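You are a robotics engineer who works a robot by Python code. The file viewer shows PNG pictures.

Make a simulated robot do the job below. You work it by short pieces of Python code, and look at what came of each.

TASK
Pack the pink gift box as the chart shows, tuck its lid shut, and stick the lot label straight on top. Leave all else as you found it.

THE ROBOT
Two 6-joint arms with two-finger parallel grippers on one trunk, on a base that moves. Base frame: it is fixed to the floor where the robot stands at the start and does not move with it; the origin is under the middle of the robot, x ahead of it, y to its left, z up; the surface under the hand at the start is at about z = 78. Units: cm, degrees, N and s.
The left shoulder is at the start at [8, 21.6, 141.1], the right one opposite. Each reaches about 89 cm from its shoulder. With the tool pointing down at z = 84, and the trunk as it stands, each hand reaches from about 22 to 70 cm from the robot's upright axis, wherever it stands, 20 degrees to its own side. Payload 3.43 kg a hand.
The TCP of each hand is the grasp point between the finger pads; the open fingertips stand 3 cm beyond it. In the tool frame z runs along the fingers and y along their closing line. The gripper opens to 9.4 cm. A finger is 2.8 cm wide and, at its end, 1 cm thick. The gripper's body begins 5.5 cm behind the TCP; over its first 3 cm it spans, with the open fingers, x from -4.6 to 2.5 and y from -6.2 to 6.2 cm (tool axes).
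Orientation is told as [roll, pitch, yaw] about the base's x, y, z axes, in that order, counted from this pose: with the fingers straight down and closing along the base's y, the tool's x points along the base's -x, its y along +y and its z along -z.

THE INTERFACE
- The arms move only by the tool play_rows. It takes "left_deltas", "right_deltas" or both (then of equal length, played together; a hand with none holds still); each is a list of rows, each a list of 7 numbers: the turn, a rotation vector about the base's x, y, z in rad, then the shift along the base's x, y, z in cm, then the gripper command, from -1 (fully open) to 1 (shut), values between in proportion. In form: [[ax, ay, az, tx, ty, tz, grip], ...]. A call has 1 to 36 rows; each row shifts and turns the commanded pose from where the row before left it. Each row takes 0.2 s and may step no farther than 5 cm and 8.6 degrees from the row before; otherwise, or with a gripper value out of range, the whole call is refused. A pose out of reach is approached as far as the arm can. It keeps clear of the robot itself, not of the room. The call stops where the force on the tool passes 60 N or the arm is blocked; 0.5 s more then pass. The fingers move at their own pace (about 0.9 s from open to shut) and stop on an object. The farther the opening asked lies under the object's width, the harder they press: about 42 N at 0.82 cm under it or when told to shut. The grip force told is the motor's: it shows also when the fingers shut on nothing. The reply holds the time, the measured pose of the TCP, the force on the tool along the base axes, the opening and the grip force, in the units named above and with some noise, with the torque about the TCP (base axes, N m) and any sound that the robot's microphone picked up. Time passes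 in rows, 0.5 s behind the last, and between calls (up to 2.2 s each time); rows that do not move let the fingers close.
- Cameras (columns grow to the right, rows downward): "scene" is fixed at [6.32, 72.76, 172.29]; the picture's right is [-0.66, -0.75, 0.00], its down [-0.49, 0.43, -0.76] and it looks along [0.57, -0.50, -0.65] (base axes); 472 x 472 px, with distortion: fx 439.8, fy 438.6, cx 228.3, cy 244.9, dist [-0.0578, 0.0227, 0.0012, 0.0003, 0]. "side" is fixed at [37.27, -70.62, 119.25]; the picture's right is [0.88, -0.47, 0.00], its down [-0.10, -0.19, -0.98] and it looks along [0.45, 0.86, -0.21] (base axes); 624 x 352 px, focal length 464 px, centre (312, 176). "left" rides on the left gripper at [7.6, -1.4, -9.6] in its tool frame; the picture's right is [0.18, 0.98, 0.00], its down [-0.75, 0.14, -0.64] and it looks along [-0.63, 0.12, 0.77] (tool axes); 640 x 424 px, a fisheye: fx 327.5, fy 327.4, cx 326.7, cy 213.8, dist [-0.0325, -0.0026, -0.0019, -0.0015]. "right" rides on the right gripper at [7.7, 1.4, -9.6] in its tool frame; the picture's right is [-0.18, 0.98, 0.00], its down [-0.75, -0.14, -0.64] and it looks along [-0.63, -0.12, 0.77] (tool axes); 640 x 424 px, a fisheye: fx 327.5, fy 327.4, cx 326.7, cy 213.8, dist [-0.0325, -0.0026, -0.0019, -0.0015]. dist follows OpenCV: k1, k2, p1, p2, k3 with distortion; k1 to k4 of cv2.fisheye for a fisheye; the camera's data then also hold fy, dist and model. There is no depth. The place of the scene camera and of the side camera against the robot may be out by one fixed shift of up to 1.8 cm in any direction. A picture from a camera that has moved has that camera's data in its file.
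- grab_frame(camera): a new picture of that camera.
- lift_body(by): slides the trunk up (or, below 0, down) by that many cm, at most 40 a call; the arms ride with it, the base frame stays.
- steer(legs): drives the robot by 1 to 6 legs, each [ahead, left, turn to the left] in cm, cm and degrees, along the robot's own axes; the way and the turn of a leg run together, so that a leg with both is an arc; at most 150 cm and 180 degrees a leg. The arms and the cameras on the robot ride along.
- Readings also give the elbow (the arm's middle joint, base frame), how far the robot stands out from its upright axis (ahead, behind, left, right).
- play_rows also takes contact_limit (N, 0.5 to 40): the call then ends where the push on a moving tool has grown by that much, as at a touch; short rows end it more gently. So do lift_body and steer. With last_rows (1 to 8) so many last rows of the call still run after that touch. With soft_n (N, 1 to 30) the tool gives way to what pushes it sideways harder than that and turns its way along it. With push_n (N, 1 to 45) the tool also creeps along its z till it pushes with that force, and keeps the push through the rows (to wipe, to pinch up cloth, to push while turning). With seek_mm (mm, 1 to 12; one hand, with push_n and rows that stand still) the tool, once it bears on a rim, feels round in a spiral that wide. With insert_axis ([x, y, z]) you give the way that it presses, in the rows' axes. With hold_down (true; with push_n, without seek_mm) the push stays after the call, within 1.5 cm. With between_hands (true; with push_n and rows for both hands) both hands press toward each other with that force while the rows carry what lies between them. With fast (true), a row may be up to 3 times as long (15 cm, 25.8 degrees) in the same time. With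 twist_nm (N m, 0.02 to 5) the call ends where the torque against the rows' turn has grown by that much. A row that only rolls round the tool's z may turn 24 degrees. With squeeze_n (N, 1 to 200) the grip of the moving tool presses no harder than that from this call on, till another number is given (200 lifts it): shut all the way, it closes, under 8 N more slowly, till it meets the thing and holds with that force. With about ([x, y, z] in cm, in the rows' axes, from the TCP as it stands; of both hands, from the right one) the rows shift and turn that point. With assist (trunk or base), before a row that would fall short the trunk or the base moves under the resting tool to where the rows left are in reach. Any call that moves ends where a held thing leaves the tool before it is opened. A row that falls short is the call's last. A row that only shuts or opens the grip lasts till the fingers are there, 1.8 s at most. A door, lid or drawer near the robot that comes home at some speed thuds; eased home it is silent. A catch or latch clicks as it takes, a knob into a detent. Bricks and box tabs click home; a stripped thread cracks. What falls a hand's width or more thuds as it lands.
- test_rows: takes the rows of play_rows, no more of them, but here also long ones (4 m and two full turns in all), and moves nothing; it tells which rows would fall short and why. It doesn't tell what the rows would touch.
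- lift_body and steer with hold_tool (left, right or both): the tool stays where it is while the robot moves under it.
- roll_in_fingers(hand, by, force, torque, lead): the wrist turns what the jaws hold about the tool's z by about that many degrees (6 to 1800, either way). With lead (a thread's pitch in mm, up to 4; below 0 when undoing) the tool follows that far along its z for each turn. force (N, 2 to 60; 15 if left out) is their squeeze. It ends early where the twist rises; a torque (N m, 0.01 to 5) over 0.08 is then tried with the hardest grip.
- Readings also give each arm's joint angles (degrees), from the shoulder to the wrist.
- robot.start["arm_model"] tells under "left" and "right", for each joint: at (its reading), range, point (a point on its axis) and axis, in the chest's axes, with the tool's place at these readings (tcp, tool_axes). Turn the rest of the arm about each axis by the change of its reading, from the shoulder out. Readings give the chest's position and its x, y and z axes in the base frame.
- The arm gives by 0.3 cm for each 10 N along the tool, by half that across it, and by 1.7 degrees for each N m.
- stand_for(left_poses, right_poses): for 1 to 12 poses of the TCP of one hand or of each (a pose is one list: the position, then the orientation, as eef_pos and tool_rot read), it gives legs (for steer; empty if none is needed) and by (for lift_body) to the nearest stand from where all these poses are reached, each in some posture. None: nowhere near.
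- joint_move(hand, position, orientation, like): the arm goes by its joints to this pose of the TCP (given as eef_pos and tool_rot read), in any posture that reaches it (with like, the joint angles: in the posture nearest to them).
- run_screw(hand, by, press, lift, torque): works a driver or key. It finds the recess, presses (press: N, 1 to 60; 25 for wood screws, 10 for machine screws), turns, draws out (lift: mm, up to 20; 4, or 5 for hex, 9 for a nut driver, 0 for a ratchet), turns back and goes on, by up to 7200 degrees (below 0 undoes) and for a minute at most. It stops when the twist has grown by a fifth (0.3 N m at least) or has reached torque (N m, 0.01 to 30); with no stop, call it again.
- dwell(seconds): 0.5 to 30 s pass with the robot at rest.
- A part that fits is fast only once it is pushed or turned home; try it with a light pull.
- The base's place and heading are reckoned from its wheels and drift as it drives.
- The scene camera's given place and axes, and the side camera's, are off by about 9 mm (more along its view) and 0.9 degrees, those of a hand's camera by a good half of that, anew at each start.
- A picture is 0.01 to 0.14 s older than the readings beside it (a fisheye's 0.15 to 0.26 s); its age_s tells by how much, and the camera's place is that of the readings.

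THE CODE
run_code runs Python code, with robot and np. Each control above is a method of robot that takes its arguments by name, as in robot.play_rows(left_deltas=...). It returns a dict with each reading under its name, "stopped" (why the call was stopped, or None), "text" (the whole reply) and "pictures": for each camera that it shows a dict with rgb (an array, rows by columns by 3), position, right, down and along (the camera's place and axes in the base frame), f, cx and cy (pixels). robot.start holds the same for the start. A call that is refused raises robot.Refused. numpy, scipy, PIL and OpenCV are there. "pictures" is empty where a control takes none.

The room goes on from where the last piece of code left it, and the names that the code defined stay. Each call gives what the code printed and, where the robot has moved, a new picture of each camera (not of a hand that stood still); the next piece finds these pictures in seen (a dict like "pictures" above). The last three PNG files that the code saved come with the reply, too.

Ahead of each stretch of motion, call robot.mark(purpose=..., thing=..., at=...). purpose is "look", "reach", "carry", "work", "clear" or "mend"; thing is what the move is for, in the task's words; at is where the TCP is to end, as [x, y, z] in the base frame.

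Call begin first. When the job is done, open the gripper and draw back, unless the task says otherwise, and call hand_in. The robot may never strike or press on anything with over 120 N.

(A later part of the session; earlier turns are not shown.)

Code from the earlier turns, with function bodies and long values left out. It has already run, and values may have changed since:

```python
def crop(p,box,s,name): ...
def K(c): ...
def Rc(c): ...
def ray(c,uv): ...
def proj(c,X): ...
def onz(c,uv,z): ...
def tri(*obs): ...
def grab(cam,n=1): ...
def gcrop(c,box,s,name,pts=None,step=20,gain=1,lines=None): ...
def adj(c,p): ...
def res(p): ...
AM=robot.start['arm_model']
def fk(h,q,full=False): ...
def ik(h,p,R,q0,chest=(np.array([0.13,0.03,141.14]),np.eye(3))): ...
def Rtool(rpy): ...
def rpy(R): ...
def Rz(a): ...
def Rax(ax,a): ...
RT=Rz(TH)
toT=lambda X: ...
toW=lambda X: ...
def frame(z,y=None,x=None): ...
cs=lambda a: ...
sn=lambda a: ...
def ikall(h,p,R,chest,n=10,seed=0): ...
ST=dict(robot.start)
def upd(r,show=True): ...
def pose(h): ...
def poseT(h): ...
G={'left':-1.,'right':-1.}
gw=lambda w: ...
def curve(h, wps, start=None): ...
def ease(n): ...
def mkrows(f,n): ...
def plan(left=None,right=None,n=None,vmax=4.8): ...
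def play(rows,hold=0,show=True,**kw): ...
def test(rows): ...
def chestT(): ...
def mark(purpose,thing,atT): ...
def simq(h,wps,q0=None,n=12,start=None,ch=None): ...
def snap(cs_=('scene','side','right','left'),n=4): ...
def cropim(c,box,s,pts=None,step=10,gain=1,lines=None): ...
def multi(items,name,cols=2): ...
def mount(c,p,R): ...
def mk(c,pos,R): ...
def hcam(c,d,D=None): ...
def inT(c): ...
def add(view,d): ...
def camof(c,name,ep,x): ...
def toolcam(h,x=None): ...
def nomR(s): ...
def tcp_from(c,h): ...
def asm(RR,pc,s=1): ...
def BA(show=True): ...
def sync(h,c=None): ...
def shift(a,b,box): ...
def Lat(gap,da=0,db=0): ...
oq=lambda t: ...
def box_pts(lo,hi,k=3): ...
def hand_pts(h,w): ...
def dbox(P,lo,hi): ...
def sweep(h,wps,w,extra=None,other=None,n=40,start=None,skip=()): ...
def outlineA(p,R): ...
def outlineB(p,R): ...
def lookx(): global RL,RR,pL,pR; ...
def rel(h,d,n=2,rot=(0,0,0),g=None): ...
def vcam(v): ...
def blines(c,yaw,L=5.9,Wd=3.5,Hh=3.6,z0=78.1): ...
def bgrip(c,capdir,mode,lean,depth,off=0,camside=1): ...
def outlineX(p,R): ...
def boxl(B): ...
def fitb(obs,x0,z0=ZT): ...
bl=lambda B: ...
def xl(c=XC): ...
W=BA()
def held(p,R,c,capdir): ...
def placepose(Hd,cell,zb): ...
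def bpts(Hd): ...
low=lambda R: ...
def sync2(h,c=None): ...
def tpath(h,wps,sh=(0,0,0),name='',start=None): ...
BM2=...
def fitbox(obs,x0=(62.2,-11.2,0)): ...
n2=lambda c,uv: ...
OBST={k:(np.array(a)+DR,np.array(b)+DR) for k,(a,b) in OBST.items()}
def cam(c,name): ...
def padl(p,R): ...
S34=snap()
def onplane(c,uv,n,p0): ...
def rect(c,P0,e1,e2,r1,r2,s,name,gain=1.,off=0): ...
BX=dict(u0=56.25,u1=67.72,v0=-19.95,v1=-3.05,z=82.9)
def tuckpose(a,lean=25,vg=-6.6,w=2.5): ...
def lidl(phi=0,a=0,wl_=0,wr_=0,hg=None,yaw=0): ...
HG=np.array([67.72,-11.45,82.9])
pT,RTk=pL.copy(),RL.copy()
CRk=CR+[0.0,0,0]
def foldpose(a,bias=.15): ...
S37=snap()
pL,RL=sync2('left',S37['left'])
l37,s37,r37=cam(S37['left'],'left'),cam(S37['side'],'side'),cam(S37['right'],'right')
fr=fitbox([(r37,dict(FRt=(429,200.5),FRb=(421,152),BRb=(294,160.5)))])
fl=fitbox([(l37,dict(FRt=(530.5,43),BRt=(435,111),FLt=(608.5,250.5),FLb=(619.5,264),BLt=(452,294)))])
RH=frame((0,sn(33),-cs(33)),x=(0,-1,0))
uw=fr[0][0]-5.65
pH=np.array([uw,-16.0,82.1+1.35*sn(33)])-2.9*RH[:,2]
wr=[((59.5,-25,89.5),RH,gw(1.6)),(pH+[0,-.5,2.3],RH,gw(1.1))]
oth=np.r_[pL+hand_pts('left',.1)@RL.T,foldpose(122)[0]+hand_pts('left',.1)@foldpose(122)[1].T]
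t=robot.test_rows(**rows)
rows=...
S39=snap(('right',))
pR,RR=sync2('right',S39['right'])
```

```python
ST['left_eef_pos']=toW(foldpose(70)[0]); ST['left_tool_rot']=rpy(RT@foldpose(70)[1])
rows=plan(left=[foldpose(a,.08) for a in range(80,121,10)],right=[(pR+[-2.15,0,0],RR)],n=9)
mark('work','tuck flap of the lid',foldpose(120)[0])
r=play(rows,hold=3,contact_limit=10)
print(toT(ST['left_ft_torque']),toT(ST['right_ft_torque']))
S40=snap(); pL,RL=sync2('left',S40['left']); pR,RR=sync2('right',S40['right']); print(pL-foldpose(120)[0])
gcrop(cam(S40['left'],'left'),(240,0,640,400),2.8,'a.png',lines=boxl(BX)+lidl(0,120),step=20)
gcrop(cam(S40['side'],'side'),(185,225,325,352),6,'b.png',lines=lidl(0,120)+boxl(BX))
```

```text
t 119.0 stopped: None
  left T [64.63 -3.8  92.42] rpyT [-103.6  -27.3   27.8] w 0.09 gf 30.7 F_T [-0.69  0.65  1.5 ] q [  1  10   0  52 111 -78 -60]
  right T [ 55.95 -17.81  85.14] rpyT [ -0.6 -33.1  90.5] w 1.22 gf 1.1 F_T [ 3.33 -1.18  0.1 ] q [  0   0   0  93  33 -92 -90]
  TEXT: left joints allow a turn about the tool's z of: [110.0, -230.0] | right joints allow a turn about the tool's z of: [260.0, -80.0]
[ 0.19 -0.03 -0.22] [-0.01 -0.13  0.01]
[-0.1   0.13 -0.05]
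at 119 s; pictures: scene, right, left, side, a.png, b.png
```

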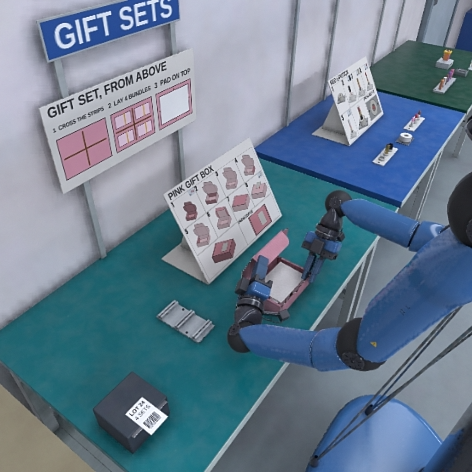

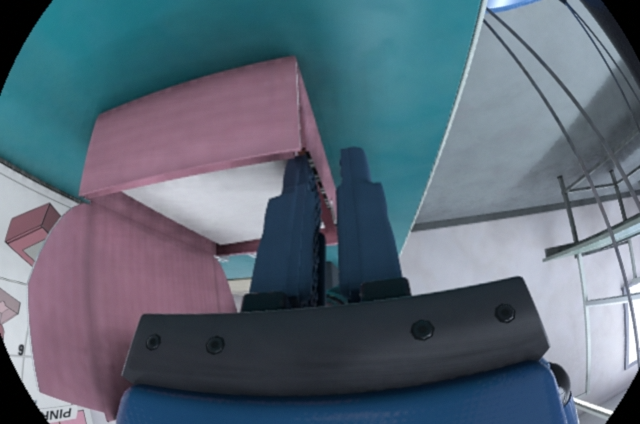

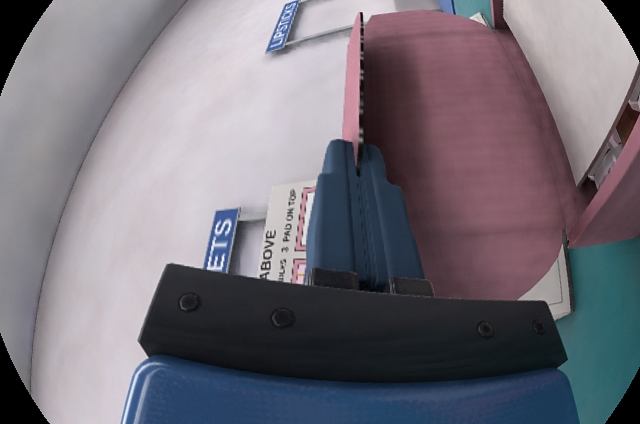

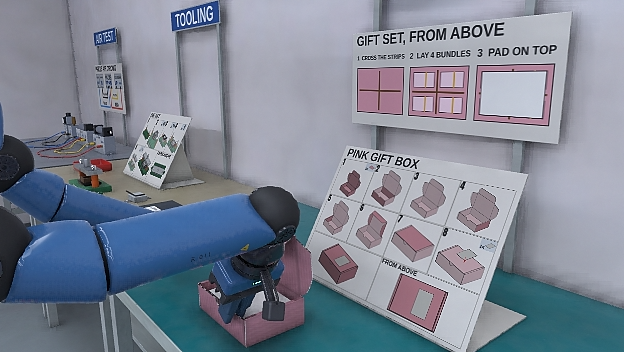

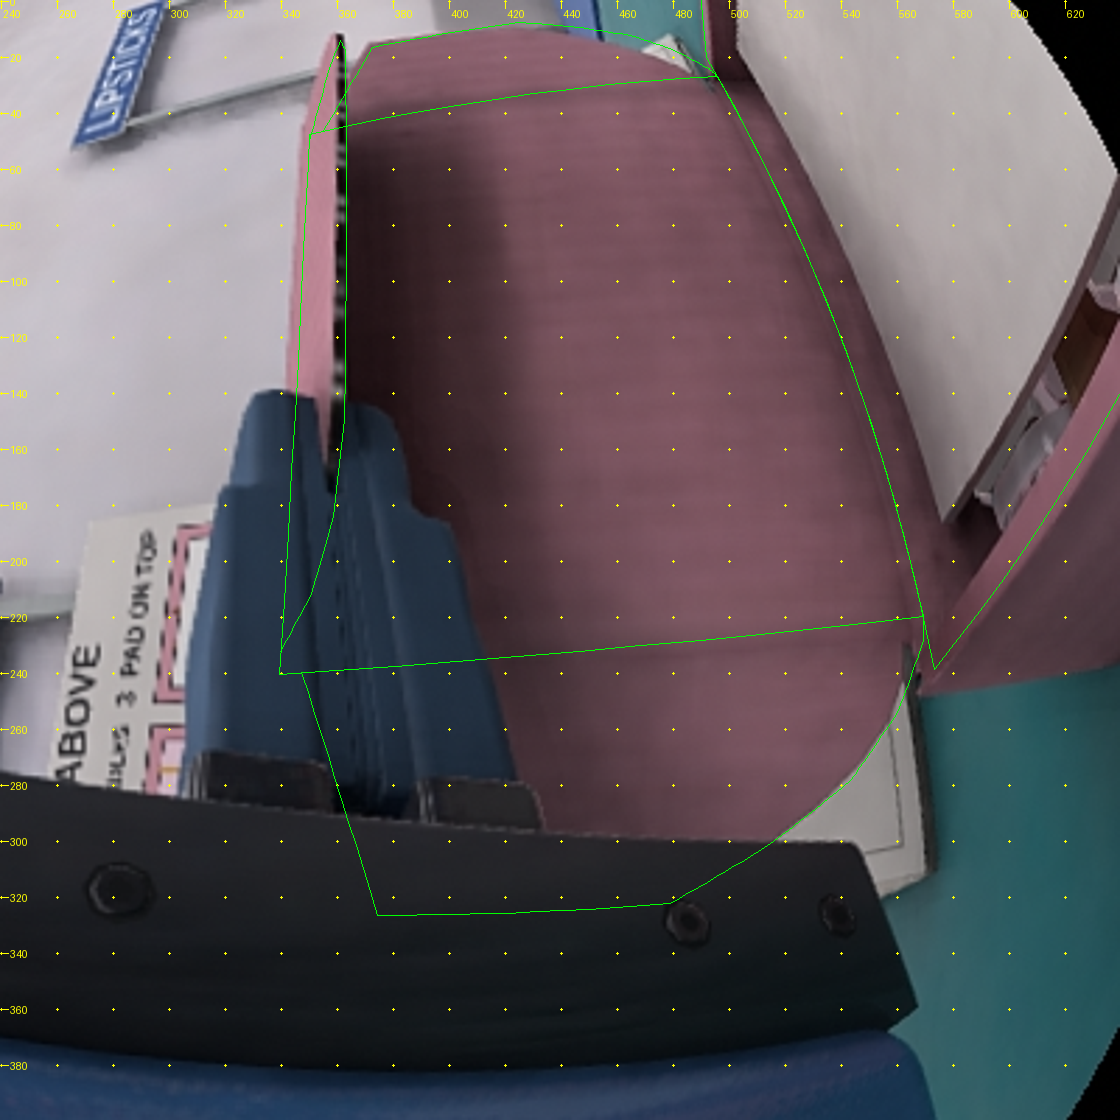

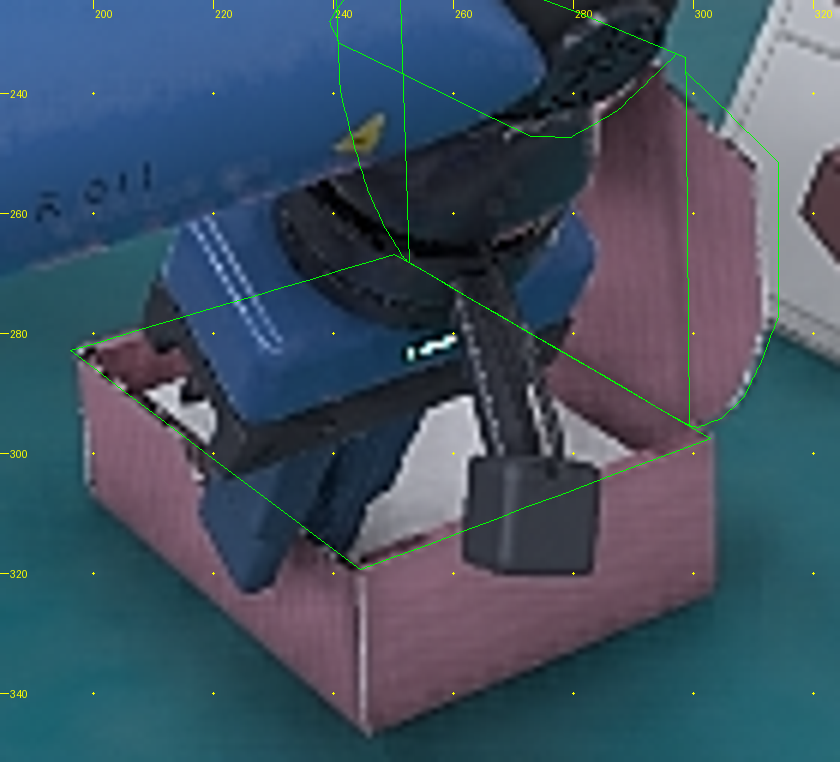

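```python
print(OBST); print(BX,HG,CRk,pT,RTk,RH); print(G); print(BM2); print(W)
S41=snap()
for k in('left','right'): print(k,poseT(k))
multi([(S41['scene'],(120,120,400,400),2.6),(S41['side'],(200,60,480,340),2.6)],'a.png')
multi([(S41['left'],(0,0,640,424),1.3),(S41['right'],(0,0,640,424),1.3)],'b.png')
```

```text
{'lid': ((67.45, -23.1, 83), (67.75, 0.1, 92.6)), 'tuck': ((67.45, -18.6, 93.9), (67.75, -4.4, 98.2)), 'box': ((56.25, -19.95, 78), (67.75, -3.05, 82.9)), 'disp': (array([58.7 , 35.64, 78.  ]), array([73.7 , 47.54, 85.6 ])), 'rack': (array([69.2 ,  9.54, 78.  ]), array([84.2 , 16.84, 80.  ])), 'table': (array([ 48.3 , -60.46,  70.  ]), array([109.7 ,  69.54,  78.1 ])), 'chart': (array([ 80.2 , -44.56,  78.  ]), array([94.7 , -1.46, 90.  ])), 'lid2': ((67.45, -20, 92.6), (67.75, -3, 94))}
{'u0': 56.25, 'u1': 67.72, 'v0': -19.95, 'v1': -3.05, 'z': 82.9} [ 67.72 -11.45  82.9 ] [ 67.72 -11.45  93.95] [67.79 -3.99 97.38] [[ 0.   -1.   -0.01]
 [-0.42  0.01 -0.91]
 [ 0.91  0.   -0.42]] [[ 0.   -1.    0.  ]
 [-0.84  0.    0.54]
 [-0.54 -0.   -0.84]]
{'left': 0.9957446808510638, 'right': 0.7446808510638299}
{'FLt': (-5.73, 8.45, 82.9), 'FRt': (-5.73, -8.45, 82.9), 'BLt': (5.73, 8.45, 82.9), 'BRt': (5.73, -8.45, 82.9), 'FLb': (-5.77, 8.42, 78.14), 'FRb': (-5.77, -8.42, 78.14), 'BRb': (5.7, -8.42, 78.14), 'BLb': (5.7, 8.42, 78.14)}
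{'FLt': array([56.44, -2.77, 82.91]), 'FLb': array([56.39, -2.8 , 78.15]), 'FRt': array([ 56.52, -19.72,  82.91]), 'FRb': array([ 56.46, -19.62,  78.13]), 'BLt': array([67.93, -2.79, 82.92]), 'BRt': array([ 67.92, -19.62,  82.93]), 'sTL': array([71.03, 18.69, 81.81]), 'sTR': array([71.01,  8.72, 81.85]), 'sBL': array([70.98, 18.67, 78.55]), 'sBR': array([70.83,  8.7 , 78.86]), 'lTL': array([77.02, 20.79, 81.79]), 'lTR': array([77.23,  6.44, 81.67]), 'lBL': array([77.01, 20.76, 78.47]), 'pTL': array([83.  , 20.34, 87.6 ]), 'pTR': array([82.9 ,  7.06, 87.73]), 'pBL': array([82.97, 20.38, 78.52]), 'LabFL': array([66.63, 44.67, 85.61]), 'LabFR': array([66.61, 39.55, 85.53]), 'LabNR': array([58.99, 39.61, 85.46]), 'LabNL': array([59.03, 44.64, 85.47]), 'dT': array([62.47, 36.21, 85.19]), 'dBR': array([62.41, 36.17, 78.13]), 'dBL': array([62.58, 47.96, 78.17]), 'chart': array([80.69, -1.31, 78.12]), 'BLb': array([67.72, -2.64, 78.14]), 'wingL': array([67.66,  0.3 , 92.18]), 'wingR': array([ 67.58, -22.78,  92.13]), 'lidTL': array([67.63, -3.97, 93.88]), 'lidTR': array([ 67.72, -18.49,  94.  ]), 'pBR': array([82.94,  7.02, 78.6 ]), 'bolt1': array([74.05, 16.45, 78.65]), 'rFL': array([69.51, 17.02, 78.11]), 'sS': array([71.03, 13.63, 81.72]), 'lS': array([77.04, 13.6 , 81.63]), 'bolt2': array([80.  , 11.02, 78.81]), 'iBR': array([ 67.47, -18.93,  78.44]), 'ridge1': array([70.47, 17.22, 80.08]), 'ridge2': array([76.72, 17.1 , 79.63])}
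left (array([64.62, -3.86, 92.4 ]), array([[-0.79,  0.5 ,  0.36],
       [-0.41,  0.  , -0.91],
       [-0.46, -0.86,  0.21]]))
right (array([ 55.95, -17.88,  85.12]), array([[ 0.01, -1.  ,  0.01],
       [-0.84, -0.  ,  0.55],
       [-0.55, -0.01, -0.84]]))
at 119 s; pictures: a.png, b.png
```

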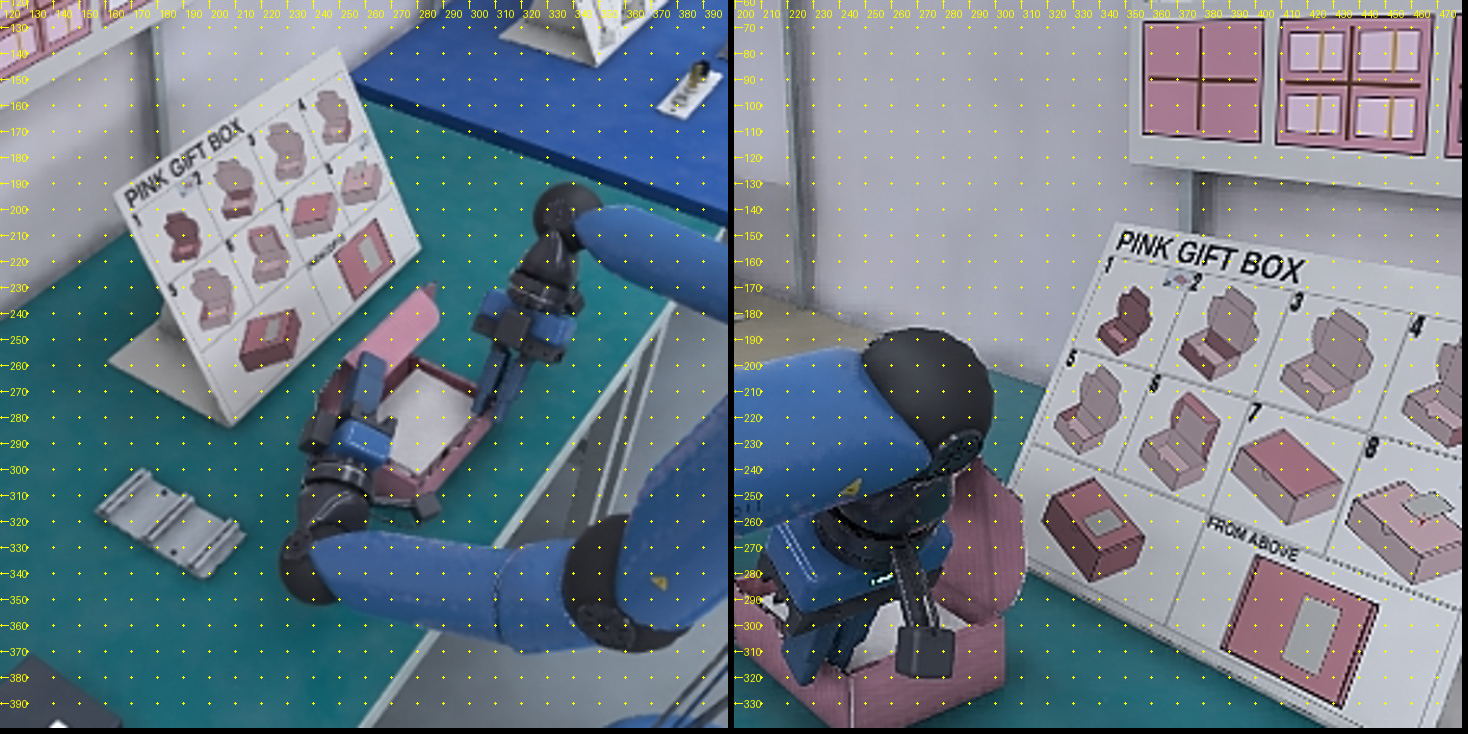

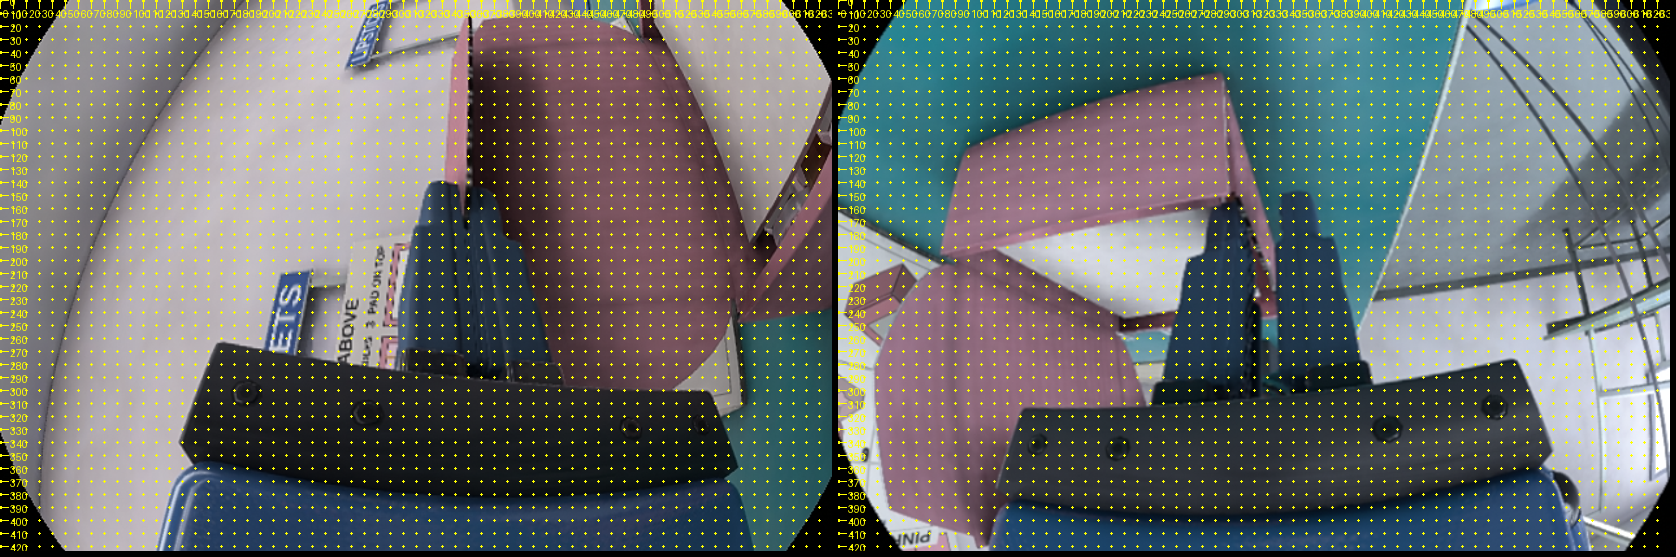

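```python
p1,R1=foldpose(112); p2,R2=foldpose(104)
pe=p2-4.5*R2[:,2]
mark('clear','tuck flap of the lid',pe)
rows=plan(left=[(p1,R1,G['left']),(p2,R2,G['left'])],n=4)
rows['left_deltas']+= [[0,0,0,0,0,0,gw(1.0)]]
r=play(rows,hold=1)
S42=snap()
multi([(S42['scene'],(200,200,340,340),5),(S42['left'],(200,0,640,424),1.7)],'a.png')
```

```text
t 120.7 stopped: None
  left T [64.4  -3.97 93.27] rpyT [-95.4 -12.6  26.4] w 1.0 gf 1.0 F_T [-0.41  1.    1.4 ] q [  0   4   0  67 104 -68 -36]
  right T [ 55.92 -17.81  85.14] rpyT [ -0.5 -33.   90.4] w 1.2 gf 1.0 F_T [ 1.73 -0.04  0.6 ] q [  0   0   0  93  33 -92 -90]
  TEXT: left joints allow a turn about the tool's z of: [130.0, -200.0]
at 121 s; pictures: scene, left, side, a.png
```

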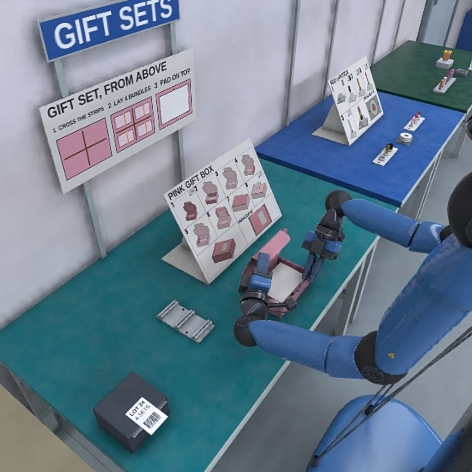

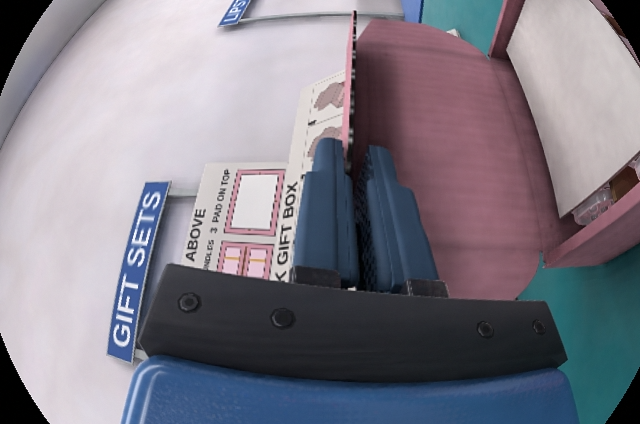

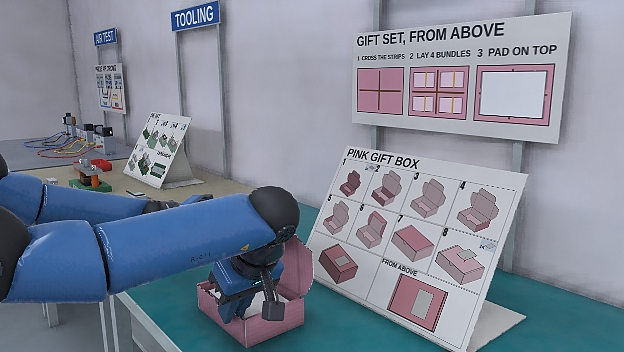

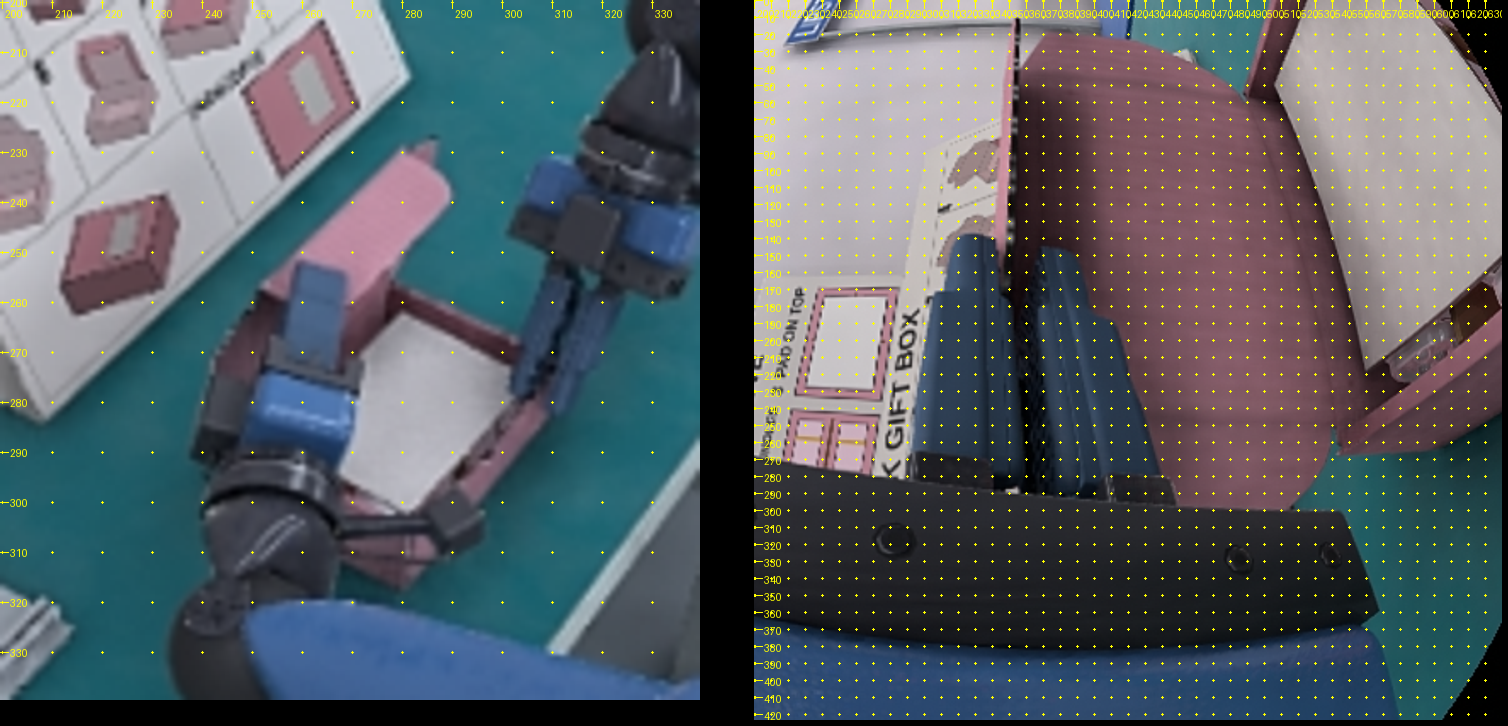

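```python
p,R=poseT('left')
r=play(rel('left',-4.5*R[:,2],n=3),hold=2)
S43=snap()
def lidfit(obs,x0):
    pass
cs_=cam(S43['scene'],'scene'); cl=cam(S43['left'],'left'); cr=cam(S43['right'],'right'); cd=cam(S43['side'],'side')
L=lidl(0,90)+boxl(BX)
multi([(cs_,(220,210,330,330),5.5,dict(lines=L)),(cl,(250,0,640,330),2,dict(lines=L,step=20))],'a.png')
multi([(cr,(0,40,400,424),2,dict(lines=L,step=20)),(cd,(190,200,340,350),5,dict(lines=L))],'b.png')
```

```text
t 121.8 stopped: None
  left T [62.56 -0.16 92.9 ] rpyT [-95.4 -12.6  26.4] w 0.95 gf 0.1 F_T [-0.43 -0.12  0.5 ] q [  7   1   0  69 102 -74 -35]
  right T [ 55.92 -17.79  85.13] rpyT [ -0.3 -33.1  90.4] w 1.19 gf 0.5 F_T [-0.27  0.16  0.7 ] q [  0   0   0  93  33 -92 -90]
  TEXT: left joints allow a turn about the tool's z of: [130.0, -200.0]
at 122 s; pictures: scene, left, side, a.png, b.png
```

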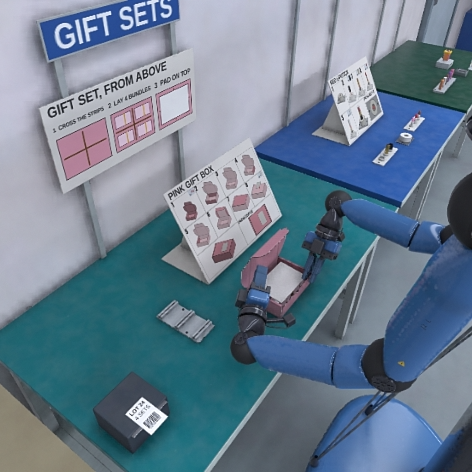

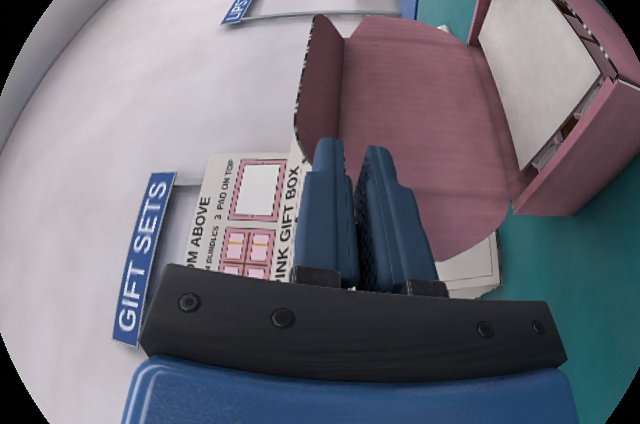

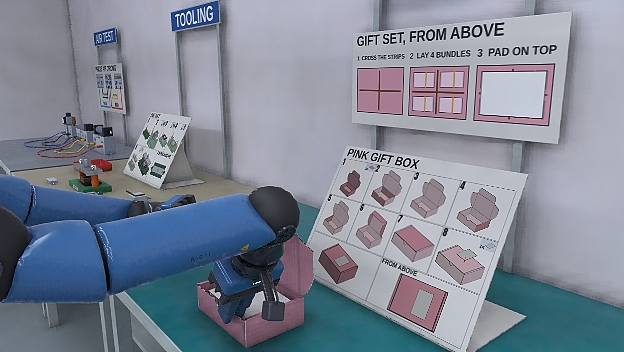

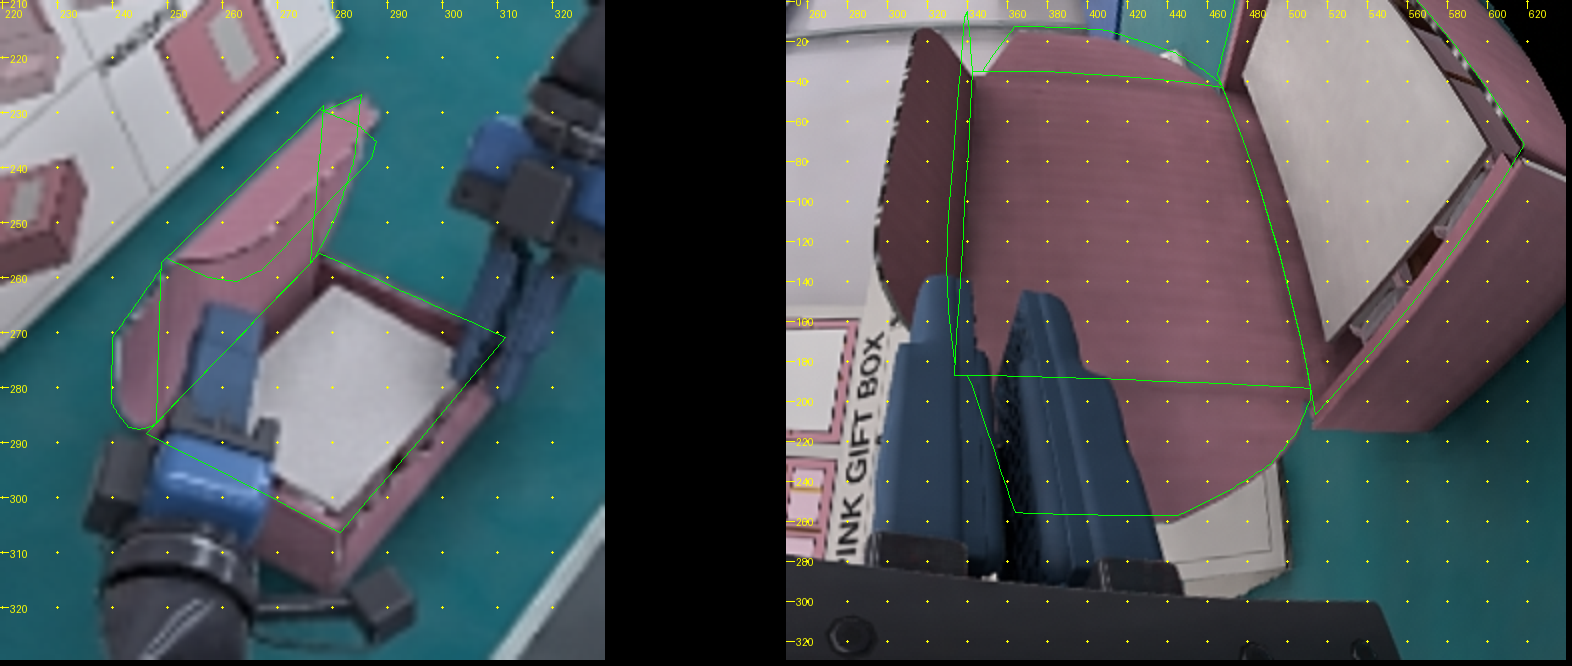

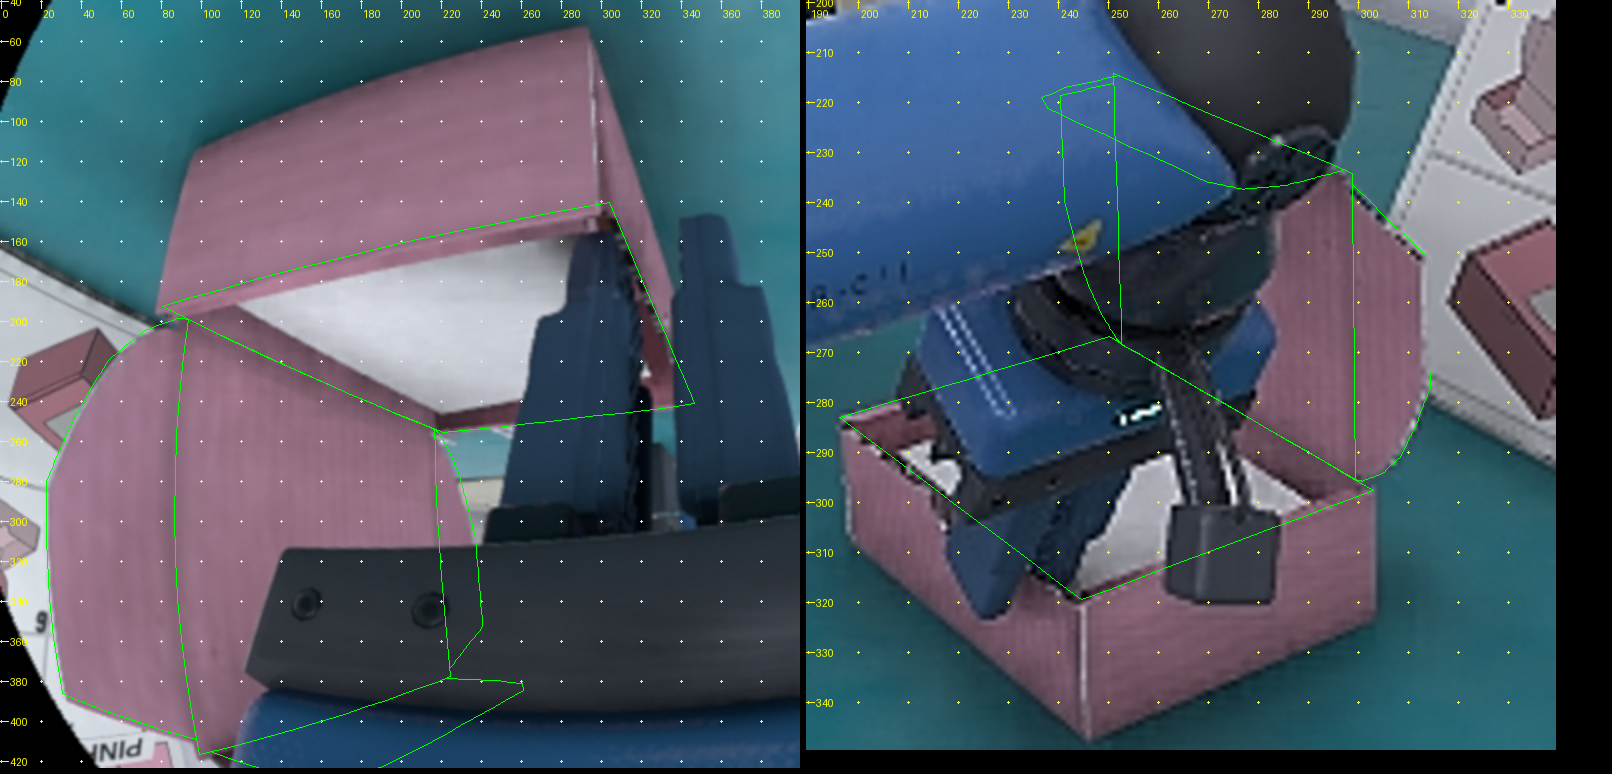

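```python
its=[]
for a in (55,62,69):
    its.append((cl,(270,0,380,200),3.6,dict(lines=lidl(0,a)[1:2],step=0)))
for a in (55,62,69):
    its.append((cs_,(235,215,300,275),6,dict(lines=lidl(0,a)[1:2],step=0)))
multi(its,'a.png',3)
print(fitbox([(cd,{'FRt':(245,319.5),'FRb':(246,347.5),'BRb':(303.5,321),'BRt':(303,297),'FLt':(196.5,283),'FLb':(198,306)})]))
print(fitbox([(cr,{'FRt':(299,148),'FRb':(293,53),'BRb':(96,114),'BRt':(77,196)})]))
```

```text
(array([ 62.09, -11.42,   0.27]), np.float64(0.42144346376409203))
(array([ 62.51, -11.4 ,  -1.63]), np.float64(1.1867104540117381))
at 122 s; pictures: a.png
```

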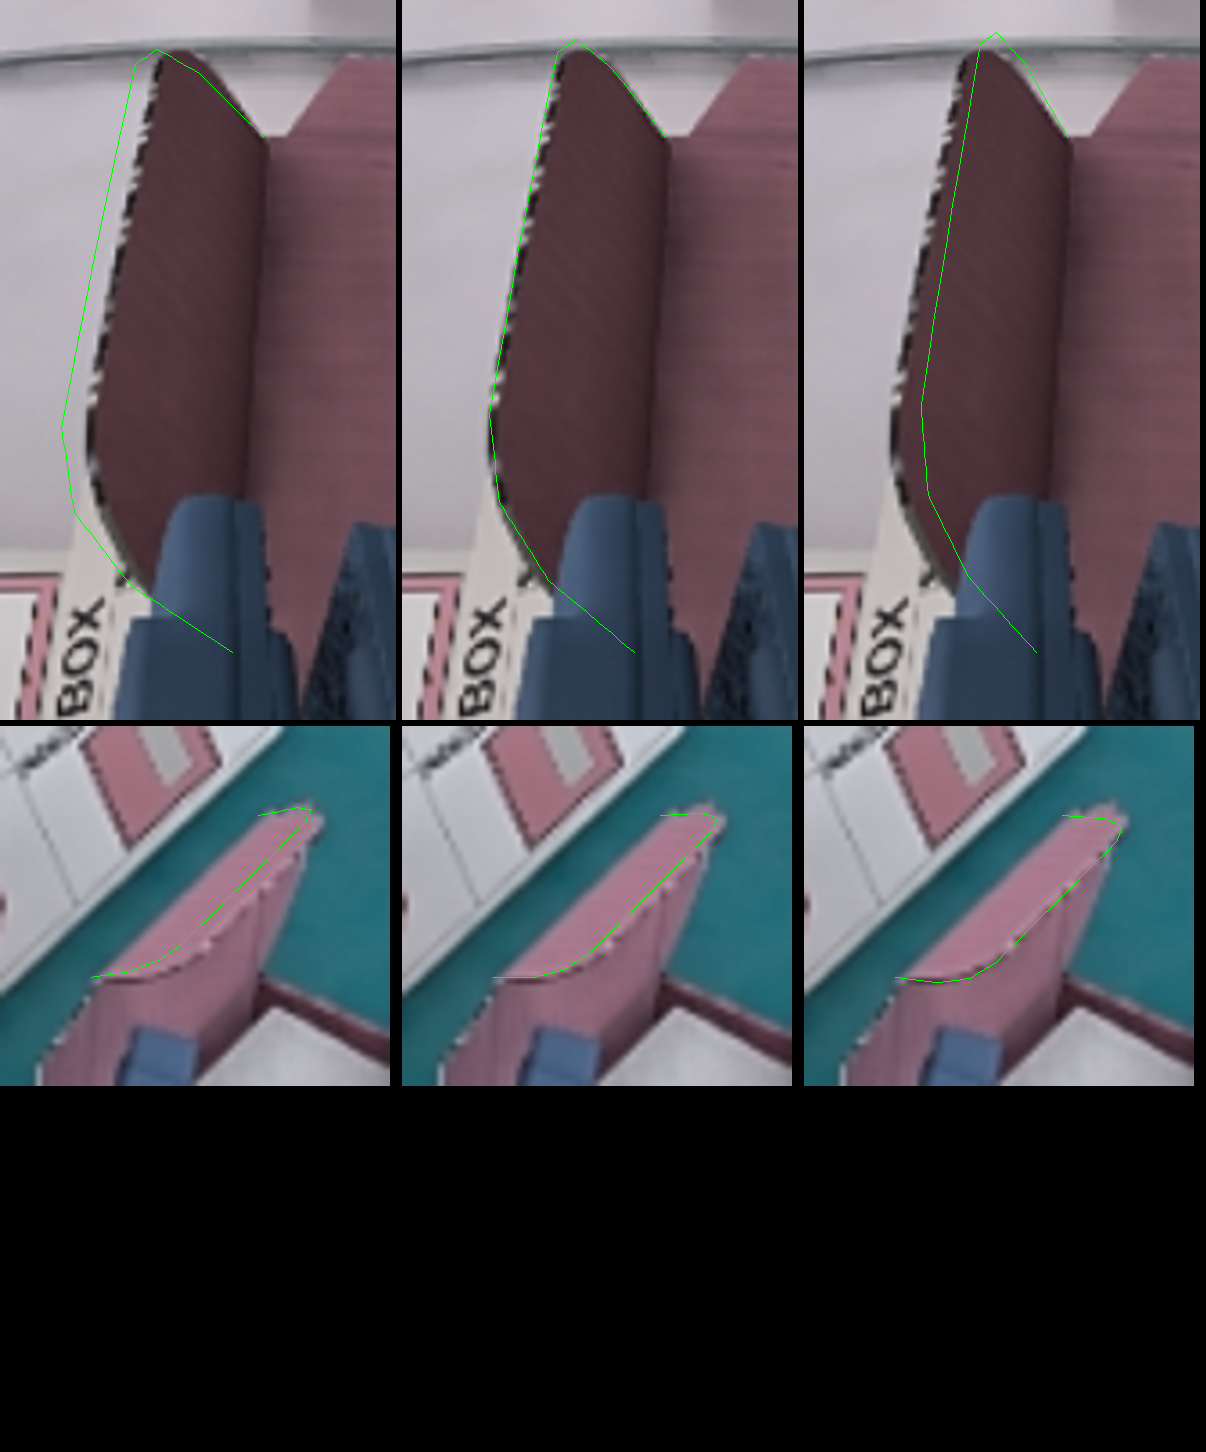

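```python
HG=np.array([67.8,-11.43,82.9])
def wingpose(s,b,phi,al=57,w0=2.4,h0=6.9,back=0,hg=None,yaw=0):
    hg=HG if hg is None else hg; Q=Rz(yaw)@Rax((0,1,0),-phi)
    eh=Q@[0,0,1]; ew=Q@np.array([-sn(b),s*cs(b),0]); C=hg+Q@np.array([0,s*7.5,0])
    z=-(cs(al)*ew+sn(al)*eh); x=-sn(al)*ew+cs(al)*eh
    return C+w0*ew+h0*eh-(2.9+back)*z, frame(z,x=x)
print(AM['left']['range'],AM['right']['range'])
ch=chestT()
for h,s in(('left',1),('right',-1)):
    for b,phi in((0,0),(45,0),(93,0),(93,25),(93,53)):
        p,R=wingpose(s,b,phi); print(h,b,phi,p.round(1),[q.round(0).astype(int).tolist() for q in ikall(h,p,R,ch,8)])
pl,Rl=poseT('left'); pr,Rr=poseT('right')
seq=[(0,0),(45,0),(93,0),(93,20),(93,35),(93,45),(93,53)]
tpath('left',[wingpose(1,0,0,back=5)]+[wingpose(1,*k) for k in seq]+[wingpose(1,93,53,back=5)],name='L')
Rm=frame((0,.3,-1),x=(1,0,0))
tpath('right',[(pr+[0,-2,8],Rr),((62,-25,100),Rm),wingpose(-1,0,0,back=5)]+[wingpose(-1,*k) for k in seq]+[wingpose(-1,93,53,back=5)],name='R')
gcrop(cl,(470,0,640,220),5,'a.png',step=0,gain=1.5)
```

```text
[[-107.0, 107.0], [-66.0, 124.0], [0.0, 0.0], [2.0, 147.0], [-164.0, 164.0], [-115.0, 115.0], [-172.0, 172.0]] [[-107.0, 107.0], [-66.0, 124.0], [0.0, 0.0], [2.0, 147.0], [-164.0, 164.0], [-115.0, 115.0], [-172.0, 172.0]]
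left 0 0 [67.8  0.  92.2] [[-4, 19, 0, 80, 33, -95, 98], [-4, 19, 0, 80, -147, 95, -82]]
left 45 0 [65.  -1.1 92.2] [[-12, 3, 0, 101, 18, -76, 147], [-12, 3, 0, 101, -162, 76, -33]]
left 93 0 [63.8 -4.1 92.2] [[-31, 3, 0, 101, -18, -77, -146], [-31, 3, 0, 101, 162, 77, 34]]
left 93 25 [60.3 -4.1 89.7] [[-41, -9, 0, 98, -48, -51, -117], [-41, -9, 0, 98, 132, 51, 63]]
left 93 53 [58.  -4.1 85.3] [[-49, -7, 0, 69, -107, -54, -56], [-49, -7, 0, 69, 73, 54, 124]]
right 0 0 [ 67.8 -22.9  92.2] [[7, 20, 0, 79, 33, -101, 89], [7, 20, 0, 79, -147, 101, -91]]
right 45 0 [ 65.  -21.7  92.2] [[2, 2, 0, 103, 24, -81, 134], [2, 2, 0, 103, -156, 81, -46]]
right 93 0 [ 63.8 -18.7  92.2] [[-18, -3, 0, 107, -12, -74, -159]]
right 93 25 [ 60.3 -18.7  89.7] [[-25, -17, 0, 105, -37, -39, -133], [-25, -17, 0, 105, 143, 39, 47]]
right 93 53 [ 58.  -18.7  85.3] [[-32, -16, 0, 77, -122, -40, -46], [-32, -16, 0, 77, 58, 40, 134]]
L 10 -> left hand would fall short: row 5, 6, 7, 8, 9, 10 (row 5: joint 6 at its end (1 is at the shoulder); short by 2.1 cm and 30.0 degrees; another posture of the arm reaches the last pose; with assist the robot looks for a place from which the rows are in reach)
R 13 -> right hand would fall short: row 2, 3, 4, 5, 6, 7, 8 (row 2: joint 5 at its end (1 is at the shoulder); short by 0.4 cm and 2.0 degrees; another posture of the arm reaches the last pose; with assist the robot looks for a place from which the rows are in reach)
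at 122 s; pictures: scene, side, a.png
```

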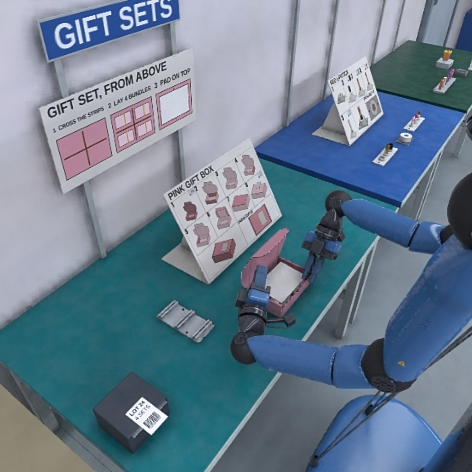

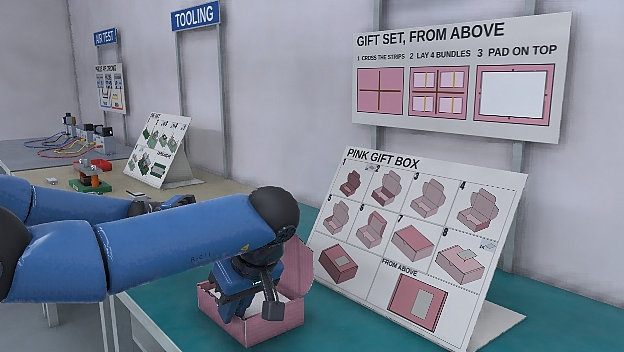

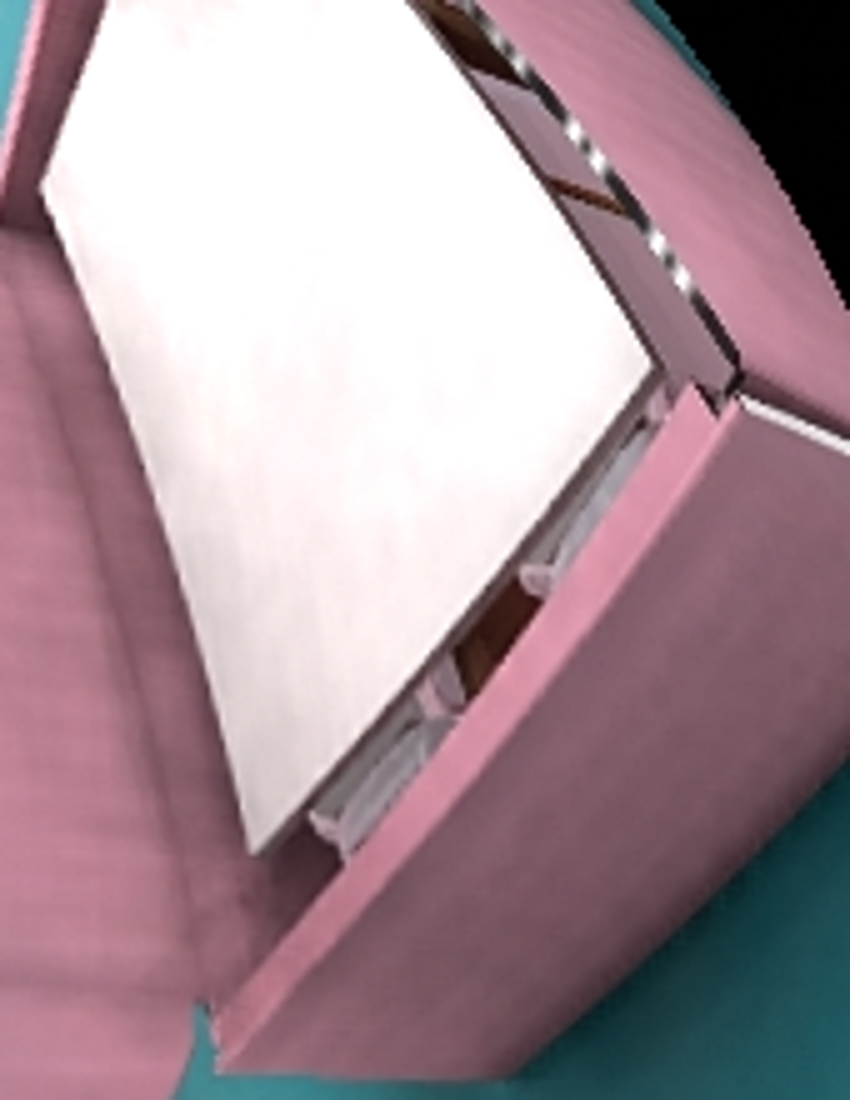

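```python
def wingpose(s,b,phi,al=69,w0=3.35,h0=7.3,back=0,hg=None,yaw=0):
    hg=HG if hg is None else hg; Q=Rz(yaw)@Rax((0,1,0),-phi)
    eh=Q@[0,0,1]; ew=Q@np.array([-sn(b),s*cs(b),0]); C=hg+Q@np.array([0,s*7.5,0])
    z=-(cs(al)*ew+sn(al)*eh); x=sn(al)*ew-cs(al)*eh
    return C+w0*ew+h0*eh-(2.9+back)*z, frame(z,x=x)
for h,s in(('left',1),('right',-1)):
    for b,phi in((0,0),(45,0),(93,0),(93,25),(93,53)):
        p,R=wingpose(s,b,phi); print(h,b,phi,p.round(1),[q.round(0).astype(int).tolist() for q in ikall(h,p,R,ch,8)])
seq=[(0,0),(45,0),(93,0),(93,20),(93,35),(93,45),(93,53)]
tpath('left',[wingpose(1,0,0,back=5)]+[wingpose(1,*k) for k in seq]+[wingpose(1,93,53,back=3.5)],name='L')
tpath('right',[(pr+[0,-2,8],Rr),wingpose(-1,0,0,back=5)]+[wingpose(-1,*k) for k in seq]+[wingpose(-1,93,53,back=3.5)],name='R')
print(wingpose(1,0,0)[1].round(2),Rl.round(2))
```

```text
left 0 0 [67.8  0.5 92.9] [[-8, 20, 0, 83, 21, -99, -78], [-8, 20, 0, 83, -159, 99, 102]]
left 45 0 [64.7 -0.8 92.9] [[-15, 8, 0, 100, 10, -89, -29]]
left 93 0 [63.4 -4.2 92.9] [[-28, 8, 0, 99, -11, -90, 30]]
left 93 25 [59.6 -4.2 90.1] [[-38, -8, 0, 103, -32, -61, 48], [-38, -8, 0, 103, 148, 62, -132]]
left 93 53 [57.2 -4.2 85.4] [[-49, -11, 0, 82, 95, 48, -76], [-49, -11, 0, 82, -85, -48, 104]]
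right 0 0 [ 67.8 -23.3  92.9] [[2, 19, 0, 84, 22, -104, -88], [2, 19, 0, 84, -158, 103, 92]]
right 45 0 [ 64.7 -22.   92.9] [[-2, 6, 0, 102, 14, -93, -41]]
right 93 0 [ 63.4 -18.7  92.9] [[-16, 3, 0, 106, -7, -89, 18]]
right 93 25 [ 59.6 -18.7  90.1] [[-23, -15, 0, 110, -21, -54, 32], [-23, -15, 0, 110, 159, 54, -148]]
right 93 53 [ 57.2 -18.7  85.4] [[-31, -20, 0, 89, -93, -31, 106], [-31, -20, 0, 89, 87, 31, -74]]
L 10 -> every row is in reach
R 10 -> every row is in reach
[[ 0.    1.   -0.  ]
 [ 0.93 -0.   -0.36]
 [-0.36  0.   -0.93]] [[-0.87  0.24  0.42]
 [-0.43  0.01 -0.9 ]
 [-0.22 -0.97  0.09]]
at 122 s; pictures: scene, side
```

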